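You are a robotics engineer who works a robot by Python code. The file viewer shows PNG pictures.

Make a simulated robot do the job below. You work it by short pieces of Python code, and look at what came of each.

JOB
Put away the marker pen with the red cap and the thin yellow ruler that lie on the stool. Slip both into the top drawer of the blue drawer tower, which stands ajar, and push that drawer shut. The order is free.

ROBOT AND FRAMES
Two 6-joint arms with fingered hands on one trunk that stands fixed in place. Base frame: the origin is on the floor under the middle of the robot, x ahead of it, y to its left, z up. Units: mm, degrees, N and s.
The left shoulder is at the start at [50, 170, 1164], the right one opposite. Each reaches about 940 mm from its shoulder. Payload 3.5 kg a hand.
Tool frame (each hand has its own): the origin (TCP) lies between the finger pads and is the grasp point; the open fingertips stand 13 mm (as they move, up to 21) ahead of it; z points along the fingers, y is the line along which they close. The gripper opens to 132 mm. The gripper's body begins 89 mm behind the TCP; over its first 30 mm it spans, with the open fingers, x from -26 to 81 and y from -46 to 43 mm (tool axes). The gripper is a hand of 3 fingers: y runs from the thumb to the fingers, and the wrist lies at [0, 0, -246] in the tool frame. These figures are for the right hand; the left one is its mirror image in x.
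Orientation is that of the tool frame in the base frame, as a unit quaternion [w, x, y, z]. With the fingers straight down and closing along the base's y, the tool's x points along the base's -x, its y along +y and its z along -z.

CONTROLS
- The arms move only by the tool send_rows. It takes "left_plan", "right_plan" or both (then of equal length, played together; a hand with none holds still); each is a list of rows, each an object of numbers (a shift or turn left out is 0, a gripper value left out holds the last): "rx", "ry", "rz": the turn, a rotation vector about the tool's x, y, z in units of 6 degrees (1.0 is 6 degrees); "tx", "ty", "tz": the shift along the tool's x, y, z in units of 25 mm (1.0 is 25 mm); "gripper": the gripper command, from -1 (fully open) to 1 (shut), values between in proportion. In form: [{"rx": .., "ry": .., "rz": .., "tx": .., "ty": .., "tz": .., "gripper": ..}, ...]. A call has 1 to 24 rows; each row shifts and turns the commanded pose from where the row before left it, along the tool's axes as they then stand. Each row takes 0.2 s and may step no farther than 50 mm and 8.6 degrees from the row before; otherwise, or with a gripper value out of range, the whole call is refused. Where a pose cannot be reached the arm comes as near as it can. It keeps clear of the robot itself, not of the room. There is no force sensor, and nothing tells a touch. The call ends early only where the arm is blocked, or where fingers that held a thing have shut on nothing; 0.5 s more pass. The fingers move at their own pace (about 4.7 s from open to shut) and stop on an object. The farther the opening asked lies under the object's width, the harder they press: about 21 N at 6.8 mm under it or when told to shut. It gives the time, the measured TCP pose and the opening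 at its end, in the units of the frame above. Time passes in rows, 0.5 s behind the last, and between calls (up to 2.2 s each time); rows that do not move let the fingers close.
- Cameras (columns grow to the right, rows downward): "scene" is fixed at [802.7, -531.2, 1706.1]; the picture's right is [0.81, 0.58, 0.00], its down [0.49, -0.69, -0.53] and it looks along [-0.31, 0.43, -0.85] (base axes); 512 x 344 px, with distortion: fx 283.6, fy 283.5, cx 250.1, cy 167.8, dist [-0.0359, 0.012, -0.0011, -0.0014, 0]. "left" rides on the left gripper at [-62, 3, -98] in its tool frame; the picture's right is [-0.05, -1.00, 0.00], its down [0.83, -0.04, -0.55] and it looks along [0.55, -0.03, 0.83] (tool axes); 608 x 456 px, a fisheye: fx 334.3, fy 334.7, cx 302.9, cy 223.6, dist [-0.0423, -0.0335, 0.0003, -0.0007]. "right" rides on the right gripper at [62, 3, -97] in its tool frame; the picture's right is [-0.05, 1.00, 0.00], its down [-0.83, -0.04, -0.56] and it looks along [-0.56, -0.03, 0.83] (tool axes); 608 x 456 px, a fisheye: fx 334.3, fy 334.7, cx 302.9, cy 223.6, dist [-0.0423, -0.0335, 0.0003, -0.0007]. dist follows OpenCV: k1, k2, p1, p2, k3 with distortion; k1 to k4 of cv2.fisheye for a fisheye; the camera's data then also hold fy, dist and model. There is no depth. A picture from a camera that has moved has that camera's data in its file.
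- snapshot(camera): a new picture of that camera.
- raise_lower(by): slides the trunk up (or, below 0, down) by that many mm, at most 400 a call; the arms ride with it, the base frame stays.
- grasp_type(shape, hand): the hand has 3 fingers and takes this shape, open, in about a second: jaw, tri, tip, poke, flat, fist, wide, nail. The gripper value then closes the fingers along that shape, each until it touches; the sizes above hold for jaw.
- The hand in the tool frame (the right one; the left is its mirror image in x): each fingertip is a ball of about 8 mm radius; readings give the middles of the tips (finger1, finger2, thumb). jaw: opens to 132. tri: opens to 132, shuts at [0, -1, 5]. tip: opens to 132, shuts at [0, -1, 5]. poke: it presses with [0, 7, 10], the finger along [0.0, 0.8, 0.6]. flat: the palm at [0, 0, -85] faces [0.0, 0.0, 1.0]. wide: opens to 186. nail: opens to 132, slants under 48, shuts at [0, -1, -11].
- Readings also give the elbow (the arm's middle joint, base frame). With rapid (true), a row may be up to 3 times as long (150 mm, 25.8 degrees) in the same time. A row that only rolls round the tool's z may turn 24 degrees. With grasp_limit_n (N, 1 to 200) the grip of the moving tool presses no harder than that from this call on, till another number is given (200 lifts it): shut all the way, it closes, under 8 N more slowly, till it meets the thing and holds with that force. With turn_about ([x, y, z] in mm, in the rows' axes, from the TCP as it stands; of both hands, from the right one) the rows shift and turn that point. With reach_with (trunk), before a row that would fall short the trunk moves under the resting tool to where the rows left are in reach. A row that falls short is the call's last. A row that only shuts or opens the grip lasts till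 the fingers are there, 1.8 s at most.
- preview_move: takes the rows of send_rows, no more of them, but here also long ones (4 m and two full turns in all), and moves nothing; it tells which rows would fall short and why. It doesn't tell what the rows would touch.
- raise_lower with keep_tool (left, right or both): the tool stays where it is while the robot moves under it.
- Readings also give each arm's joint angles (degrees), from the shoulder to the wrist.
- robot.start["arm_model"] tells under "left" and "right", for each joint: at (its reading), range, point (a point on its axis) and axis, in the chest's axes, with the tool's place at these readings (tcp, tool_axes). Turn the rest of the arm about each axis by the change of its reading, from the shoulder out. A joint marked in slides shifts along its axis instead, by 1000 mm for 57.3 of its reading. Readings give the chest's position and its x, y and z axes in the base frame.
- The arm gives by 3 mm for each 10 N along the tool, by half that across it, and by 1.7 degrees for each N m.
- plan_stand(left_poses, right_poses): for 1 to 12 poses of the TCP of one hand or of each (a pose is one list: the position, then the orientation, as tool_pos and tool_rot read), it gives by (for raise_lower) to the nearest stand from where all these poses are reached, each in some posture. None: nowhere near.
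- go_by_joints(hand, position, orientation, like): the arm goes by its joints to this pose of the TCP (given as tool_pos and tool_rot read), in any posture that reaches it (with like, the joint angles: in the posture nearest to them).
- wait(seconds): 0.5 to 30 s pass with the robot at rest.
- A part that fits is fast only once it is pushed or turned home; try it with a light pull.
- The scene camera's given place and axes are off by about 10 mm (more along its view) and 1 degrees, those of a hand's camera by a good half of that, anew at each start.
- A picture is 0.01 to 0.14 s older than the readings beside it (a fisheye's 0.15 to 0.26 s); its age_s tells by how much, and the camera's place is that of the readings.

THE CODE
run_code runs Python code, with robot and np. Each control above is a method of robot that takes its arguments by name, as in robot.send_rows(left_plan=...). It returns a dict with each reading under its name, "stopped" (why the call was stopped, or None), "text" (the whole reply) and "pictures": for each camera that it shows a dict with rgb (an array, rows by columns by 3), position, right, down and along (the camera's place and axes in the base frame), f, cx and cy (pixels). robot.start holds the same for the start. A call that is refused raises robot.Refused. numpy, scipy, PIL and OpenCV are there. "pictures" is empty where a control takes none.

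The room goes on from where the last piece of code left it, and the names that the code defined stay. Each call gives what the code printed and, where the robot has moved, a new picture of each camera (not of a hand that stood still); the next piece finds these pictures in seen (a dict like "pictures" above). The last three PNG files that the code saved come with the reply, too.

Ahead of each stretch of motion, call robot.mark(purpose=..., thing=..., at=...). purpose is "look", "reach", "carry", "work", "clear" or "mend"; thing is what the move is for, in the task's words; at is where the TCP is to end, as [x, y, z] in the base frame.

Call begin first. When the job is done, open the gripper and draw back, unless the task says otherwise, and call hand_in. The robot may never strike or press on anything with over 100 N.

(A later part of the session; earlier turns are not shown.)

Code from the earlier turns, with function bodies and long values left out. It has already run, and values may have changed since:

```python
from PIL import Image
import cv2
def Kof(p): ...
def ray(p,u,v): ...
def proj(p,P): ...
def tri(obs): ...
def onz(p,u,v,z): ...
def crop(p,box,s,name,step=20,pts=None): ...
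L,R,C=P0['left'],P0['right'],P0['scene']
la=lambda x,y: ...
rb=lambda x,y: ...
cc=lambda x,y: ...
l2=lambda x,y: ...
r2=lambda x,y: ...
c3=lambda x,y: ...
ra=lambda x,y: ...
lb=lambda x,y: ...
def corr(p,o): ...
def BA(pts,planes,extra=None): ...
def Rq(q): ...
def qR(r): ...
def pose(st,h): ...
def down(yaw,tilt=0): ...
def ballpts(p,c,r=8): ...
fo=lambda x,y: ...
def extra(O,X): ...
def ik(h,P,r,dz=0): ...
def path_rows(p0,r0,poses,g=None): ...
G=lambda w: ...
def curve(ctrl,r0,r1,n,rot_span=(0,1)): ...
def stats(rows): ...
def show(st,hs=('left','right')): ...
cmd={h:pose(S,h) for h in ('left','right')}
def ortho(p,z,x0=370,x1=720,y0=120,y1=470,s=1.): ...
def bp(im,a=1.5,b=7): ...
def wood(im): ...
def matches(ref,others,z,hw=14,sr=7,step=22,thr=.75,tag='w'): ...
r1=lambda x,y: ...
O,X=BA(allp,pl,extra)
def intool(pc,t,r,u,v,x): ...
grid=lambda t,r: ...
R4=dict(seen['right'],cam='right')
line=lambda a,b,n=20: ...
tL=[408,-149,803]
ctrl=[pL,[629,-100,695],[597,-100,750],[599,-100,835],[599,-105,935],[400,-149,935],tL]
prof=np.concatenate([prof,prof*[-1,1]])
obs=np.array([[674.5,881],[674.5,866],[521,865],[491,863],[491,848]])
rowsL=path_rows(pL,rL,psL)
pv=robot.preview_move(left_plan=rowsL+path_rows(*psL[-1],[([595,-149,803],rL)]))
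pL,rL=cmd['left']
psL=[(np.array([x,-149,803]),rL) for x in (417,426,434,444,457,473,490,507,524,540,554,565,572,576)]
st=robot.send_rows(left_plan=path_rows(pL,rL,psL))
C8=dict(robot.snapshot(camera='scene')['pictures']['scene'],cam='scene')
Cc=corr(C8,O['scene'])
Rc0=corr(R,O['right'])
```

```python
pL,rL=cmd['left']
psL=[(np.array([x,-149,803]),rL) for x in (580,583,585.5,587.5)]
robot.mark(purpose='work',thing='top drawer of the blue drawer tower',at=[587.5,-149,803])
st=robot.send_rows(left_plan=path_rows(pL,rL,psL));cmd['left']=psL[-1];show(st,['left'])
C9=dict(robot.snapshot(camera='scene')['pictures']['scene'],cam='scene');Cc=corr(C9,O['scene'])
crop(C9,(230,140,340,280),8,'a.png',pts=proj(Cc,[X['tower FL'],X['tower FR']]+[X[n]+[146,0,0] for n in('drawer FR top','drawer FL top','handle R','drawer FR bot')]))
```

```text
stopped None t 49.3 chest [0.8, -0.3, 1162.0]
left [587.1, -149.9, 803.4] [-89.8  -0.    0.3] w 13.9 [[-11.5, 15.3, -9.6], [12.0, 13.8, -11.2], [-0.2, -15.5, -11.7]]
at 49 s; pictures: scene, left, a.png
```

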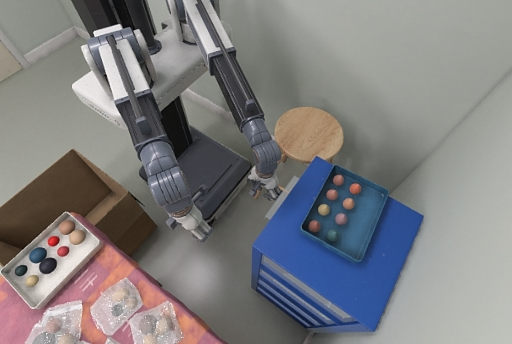

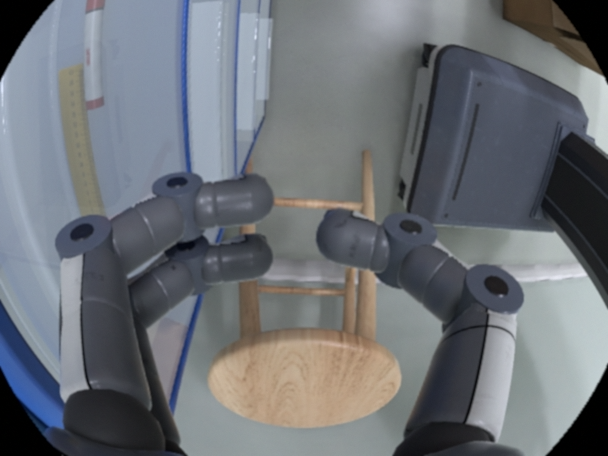

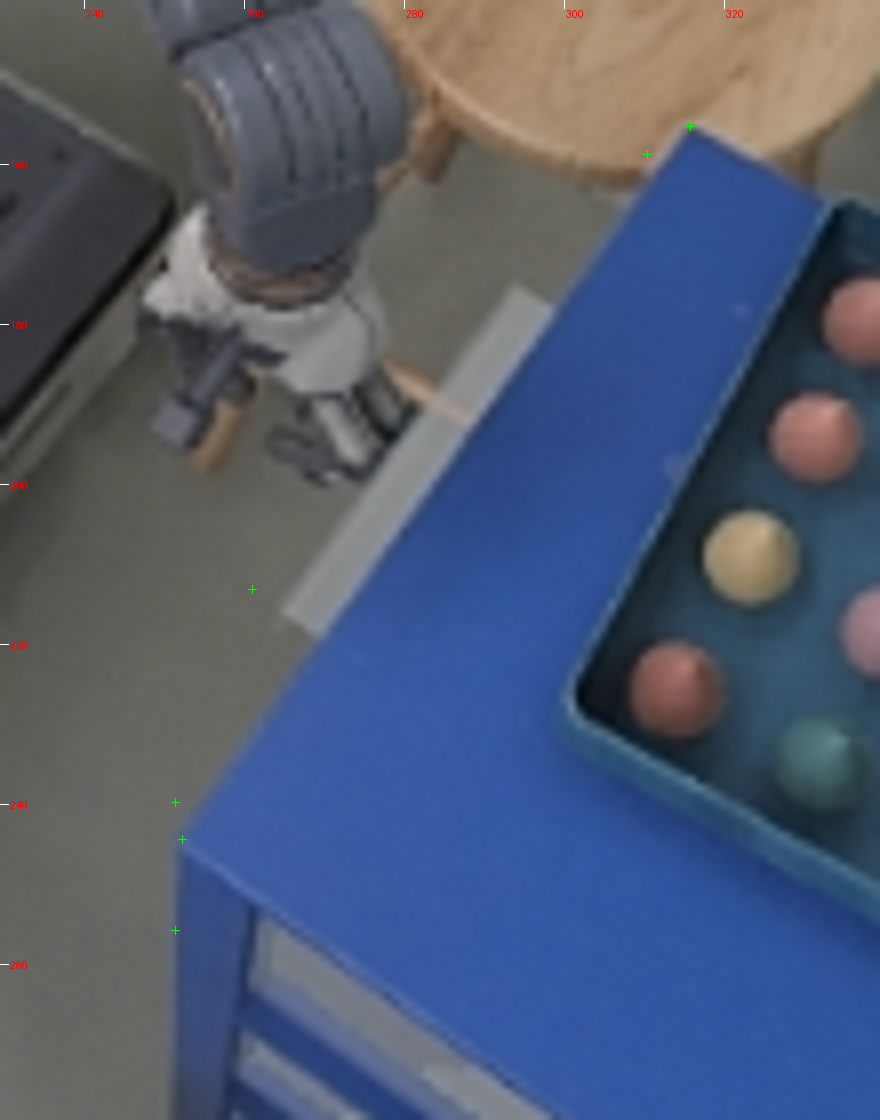

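```python
L9=dict(seen['left'],cam='left')
pL,rL=cmd['left']
psL=[(np.array([x,-149,803]),rL) for x in (589,590.5)]
robot.mark(purpose='work',thing='top drawer of the blue drawer tower',at=[590.5,-149,803])
st=robot.send_rows(left_plan=path_rows(pL,rL,psL));cmd['left']=psL[-1];show(st,['left'])
C10=dict(robot.snapshot(camera='scene')['pictures']['scene'],cam='scene');L10=dict(robot.snapshot(camera='left')['pictures']['left'],cam='left')
crop(C10,(230,140,340,280),8,'a.png',pts=proj(Cc,[X['tower FL'],X['tower FR']]+[X[n]+[146,0,0] for n in('drawer FR top','drawer FL top','handle R','drawer FR bot')]))
Image.fromarray(np.vstack([L9['rgb'][:140,:300],L10['rgb'][:140,:300]])).resize((1200,1120),Image.BICUBIC).save('b.png')
for nm,(a,b,c,d) in {'ruler/pen':(45,125,45,115),'frame':(20,160,170,280)}.items():
    f=lambda p:p['rgb'][a:b,c:d,0].astype(np.float32)-p['rgb'][a:b,c:d,2]
    print(nm,cv2.findTransformECC(f(L9),f(L10),np.eye(2,3,dtype=np.float32),cv2.MOTION_TRANSLATION)[1][:,2])
```

```text
stopped None t 50.2 chest [0.5, -0.5, 1161.9]
left [587.6, -149.5, 803.2] [-90.3   0.1   0.6] w 13.6 [[-11.6, 12.9, -11.2], [11.5, 14.6, -10.6], [-0.2, -15.5, -11.7]]
ruler/pen [ 1.7739288  -0.27032632]
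frame [2.328686   0.22277015]
at 50 s; pictures: scene, a.png, b.png
```

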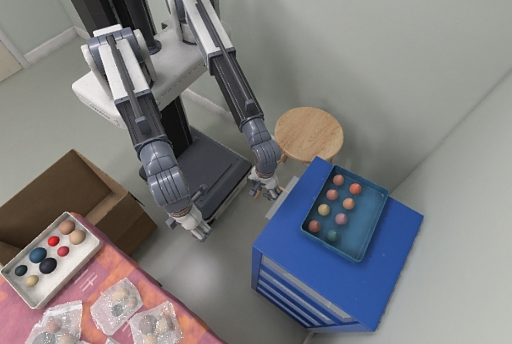

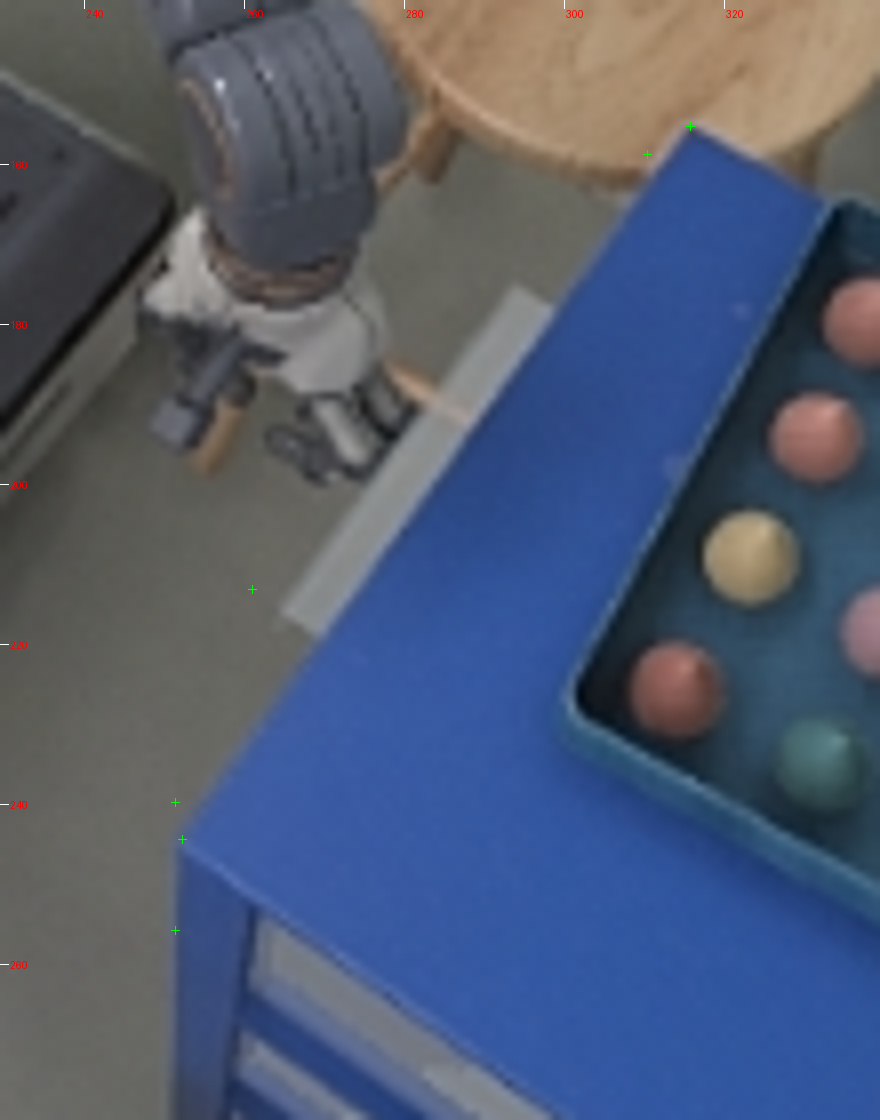

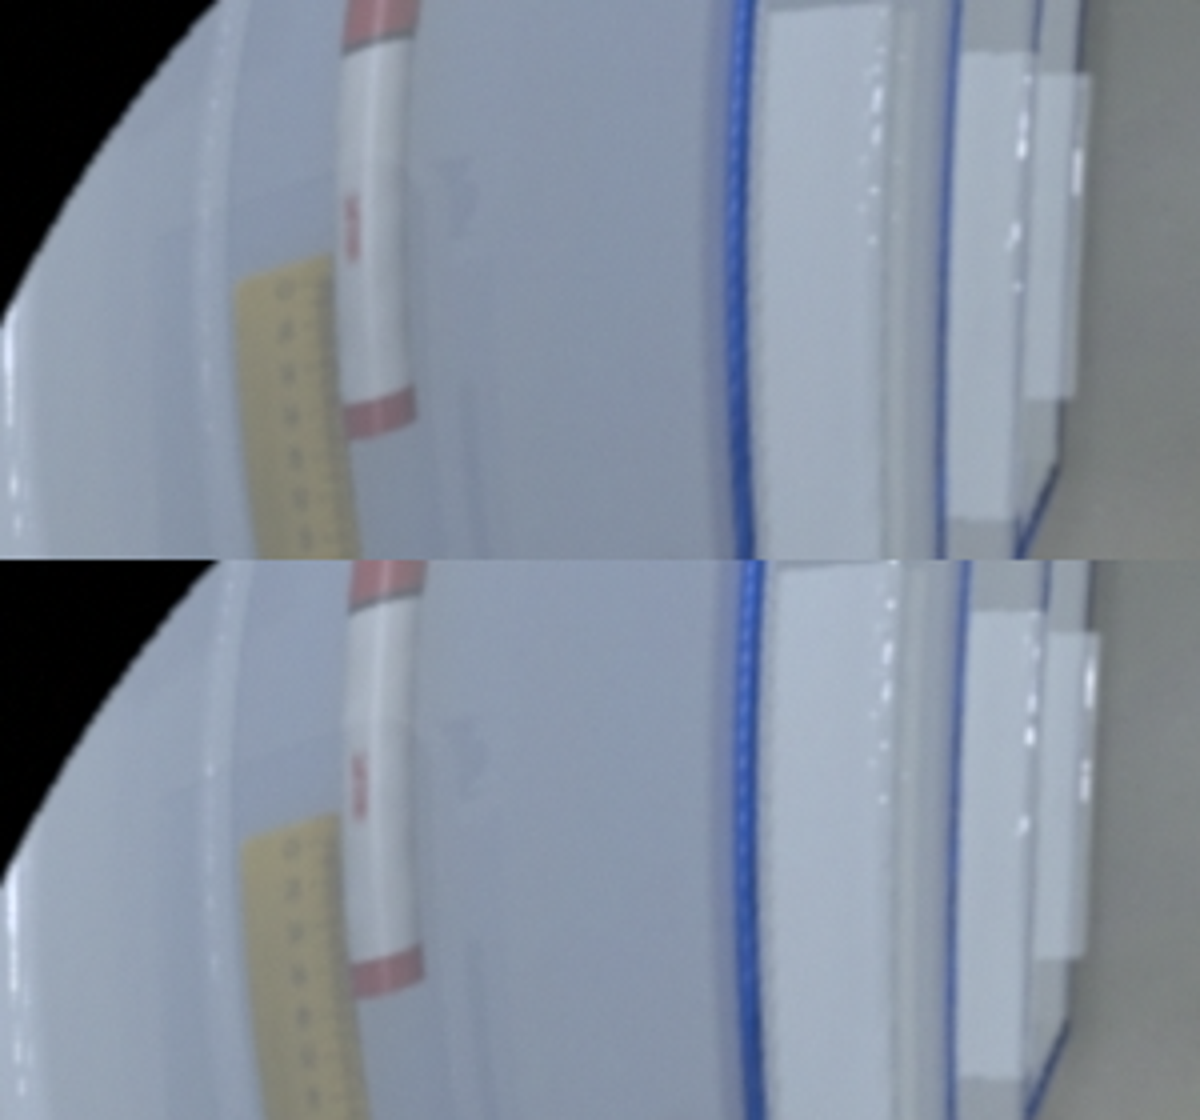

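```python
pL,rL=cmd['left'];tL=[470,-100,880]
psL=curve([pL,[510,-149,805],tL],rL,rL,12)
rowsL=path_rows(pL,rL,psL)
for q in rowsL[3:]: q['gripper']=-1.0
rowsR=[dict(gripper=-1.0) for _ in rowsL]
pv=robot.preview_move(left_plan=rowsL,right_plan=rowsR);print(pv['text'])
if 'fall short' not in pv['text']:
    robot.mark(purpose='clear',thing='top drawer of the blue drawer tower',at=tL)
    st=robot.send_rows(left_plan=rowsL,right_plan=rowsR);show(st)
C11=dict(robot.snapshot(camera='scene')['pictures']['scene'],cam='scene')
crop(C11,(230,140,340,280),8,'a.png',pts=proj(Cc,[X['tower FL'],X['tower FR']]+[X[n]+[146,0,0] for n in('drawer FR top','drawer FL top','handle R','drawer FR bot')]))
Image.fromarray(np.hstack([C['rgb'],C11['rgb']])).resize((1536,516),Image.BICUBIC).save('b.png')
```

```text
every row is in reach
left fingertips at the last pose, as now bent (base frame): [[484.0, -112.0, 892.0], [484.0, -88.0, 891.0], [454.0, -100.0, 893.0]]
right fingertips at the last pose, as now bent (base frame): [[551.0, -408.0, 977.0], [551.0, -432.0, 976.0], [503.0, -420.0, 978.0]]
stopped None t 53.1 chest [1.2, -0.2, 1161.9]
left [469.8, -100.8, 879.2] [-90.2   0.1   0.1] w 131.8 [[-12.4, 73.3, 4.9], [12.2, 74.0, 7.0], [0.2, -74.9, 4.8]]
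right [527.1, -419.6, 965.5] [-89.8  -0.    0.2] w 131.7 [[11.3, 74.1, 5.5], [-12.3, 73.8, 6.3], [-0.1, -75.5, 4.3]]
at 53 s; pictures: scene, right, left, a.png, b.png
```

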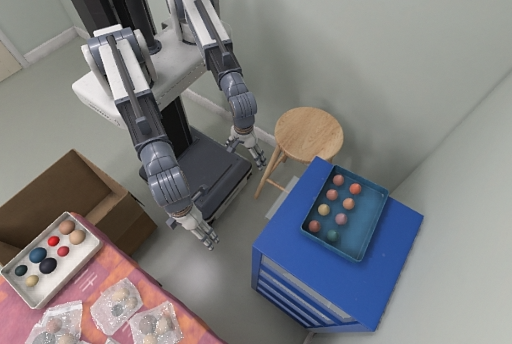

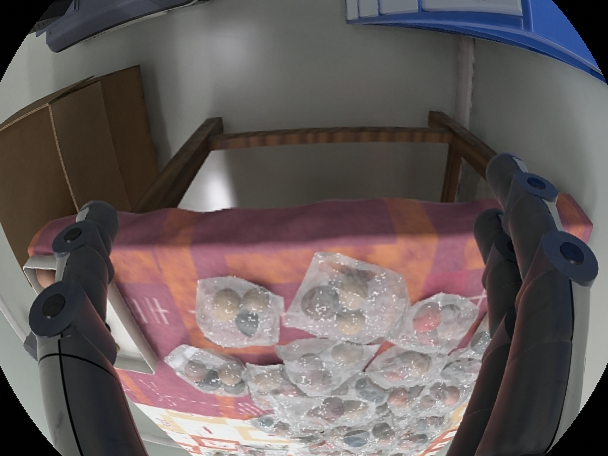

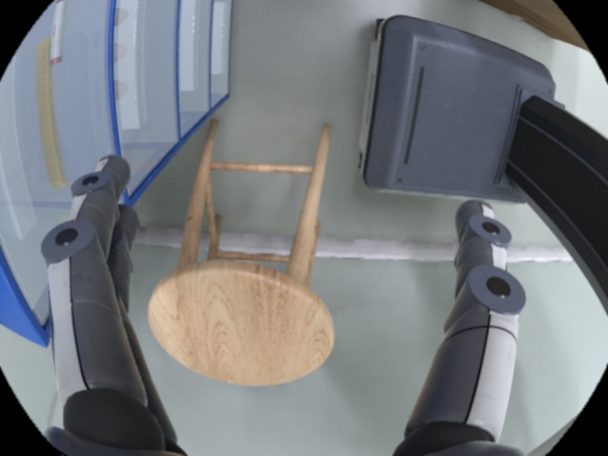

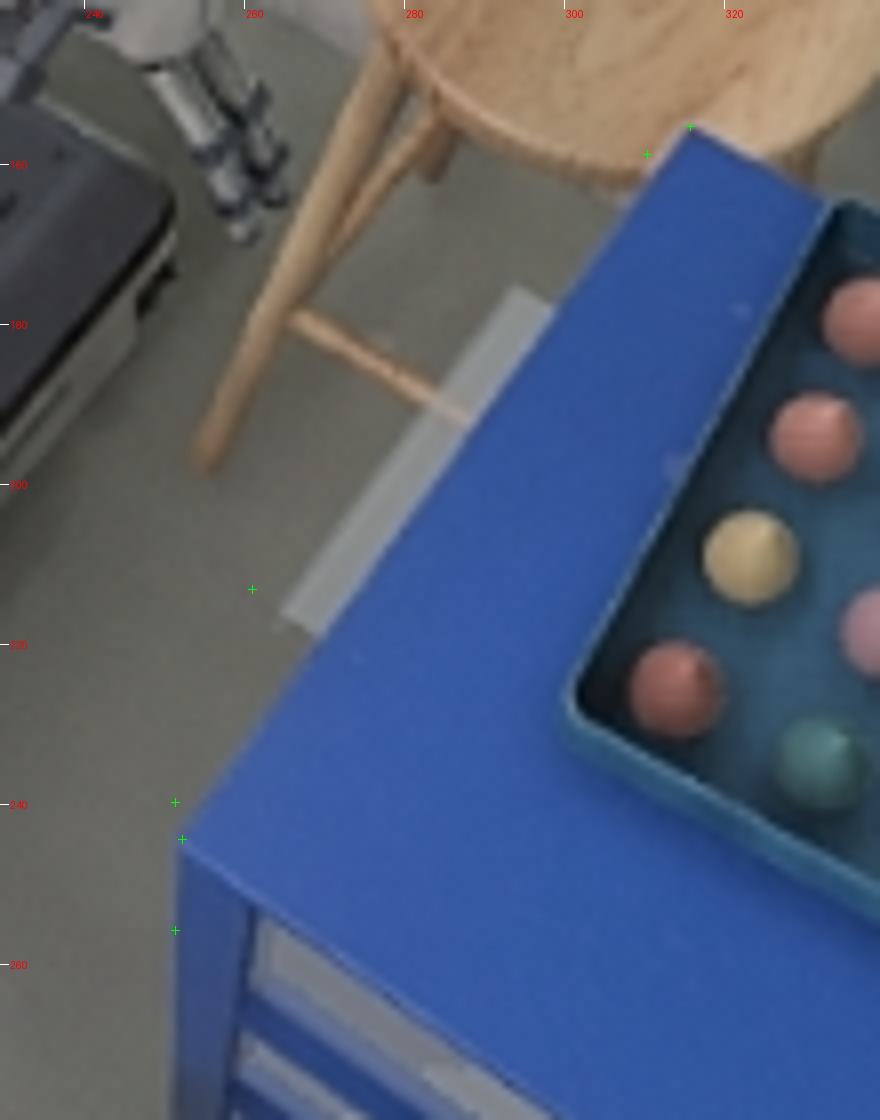

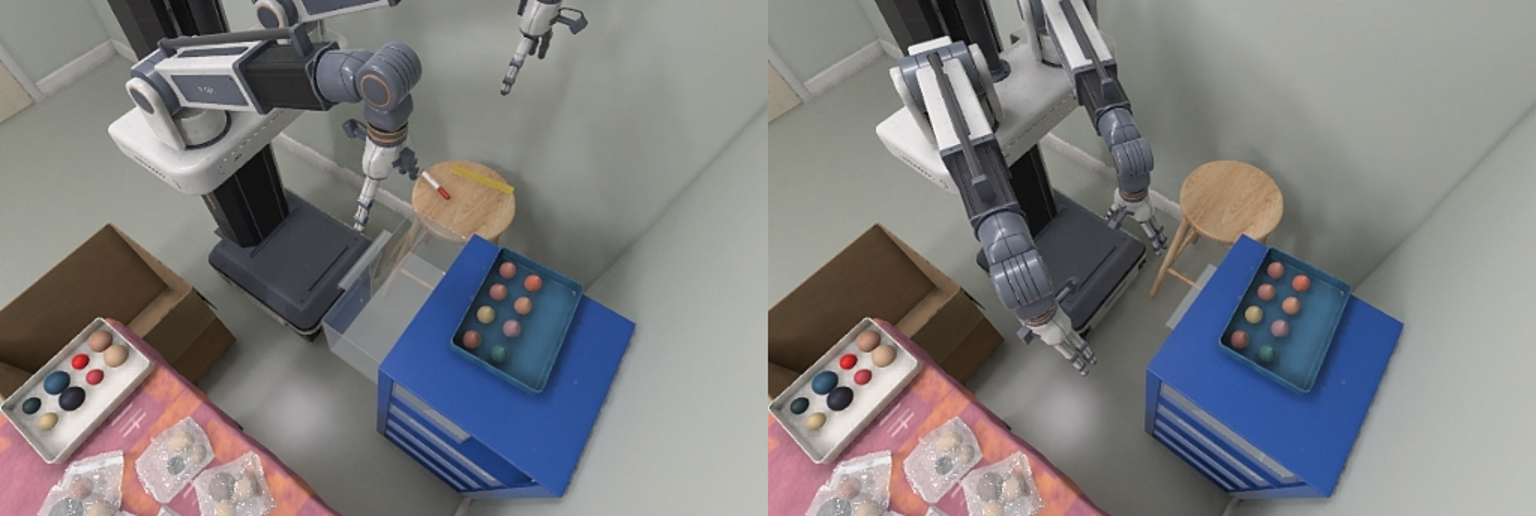

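Request:
hand_in()

```text
Handed in.
```

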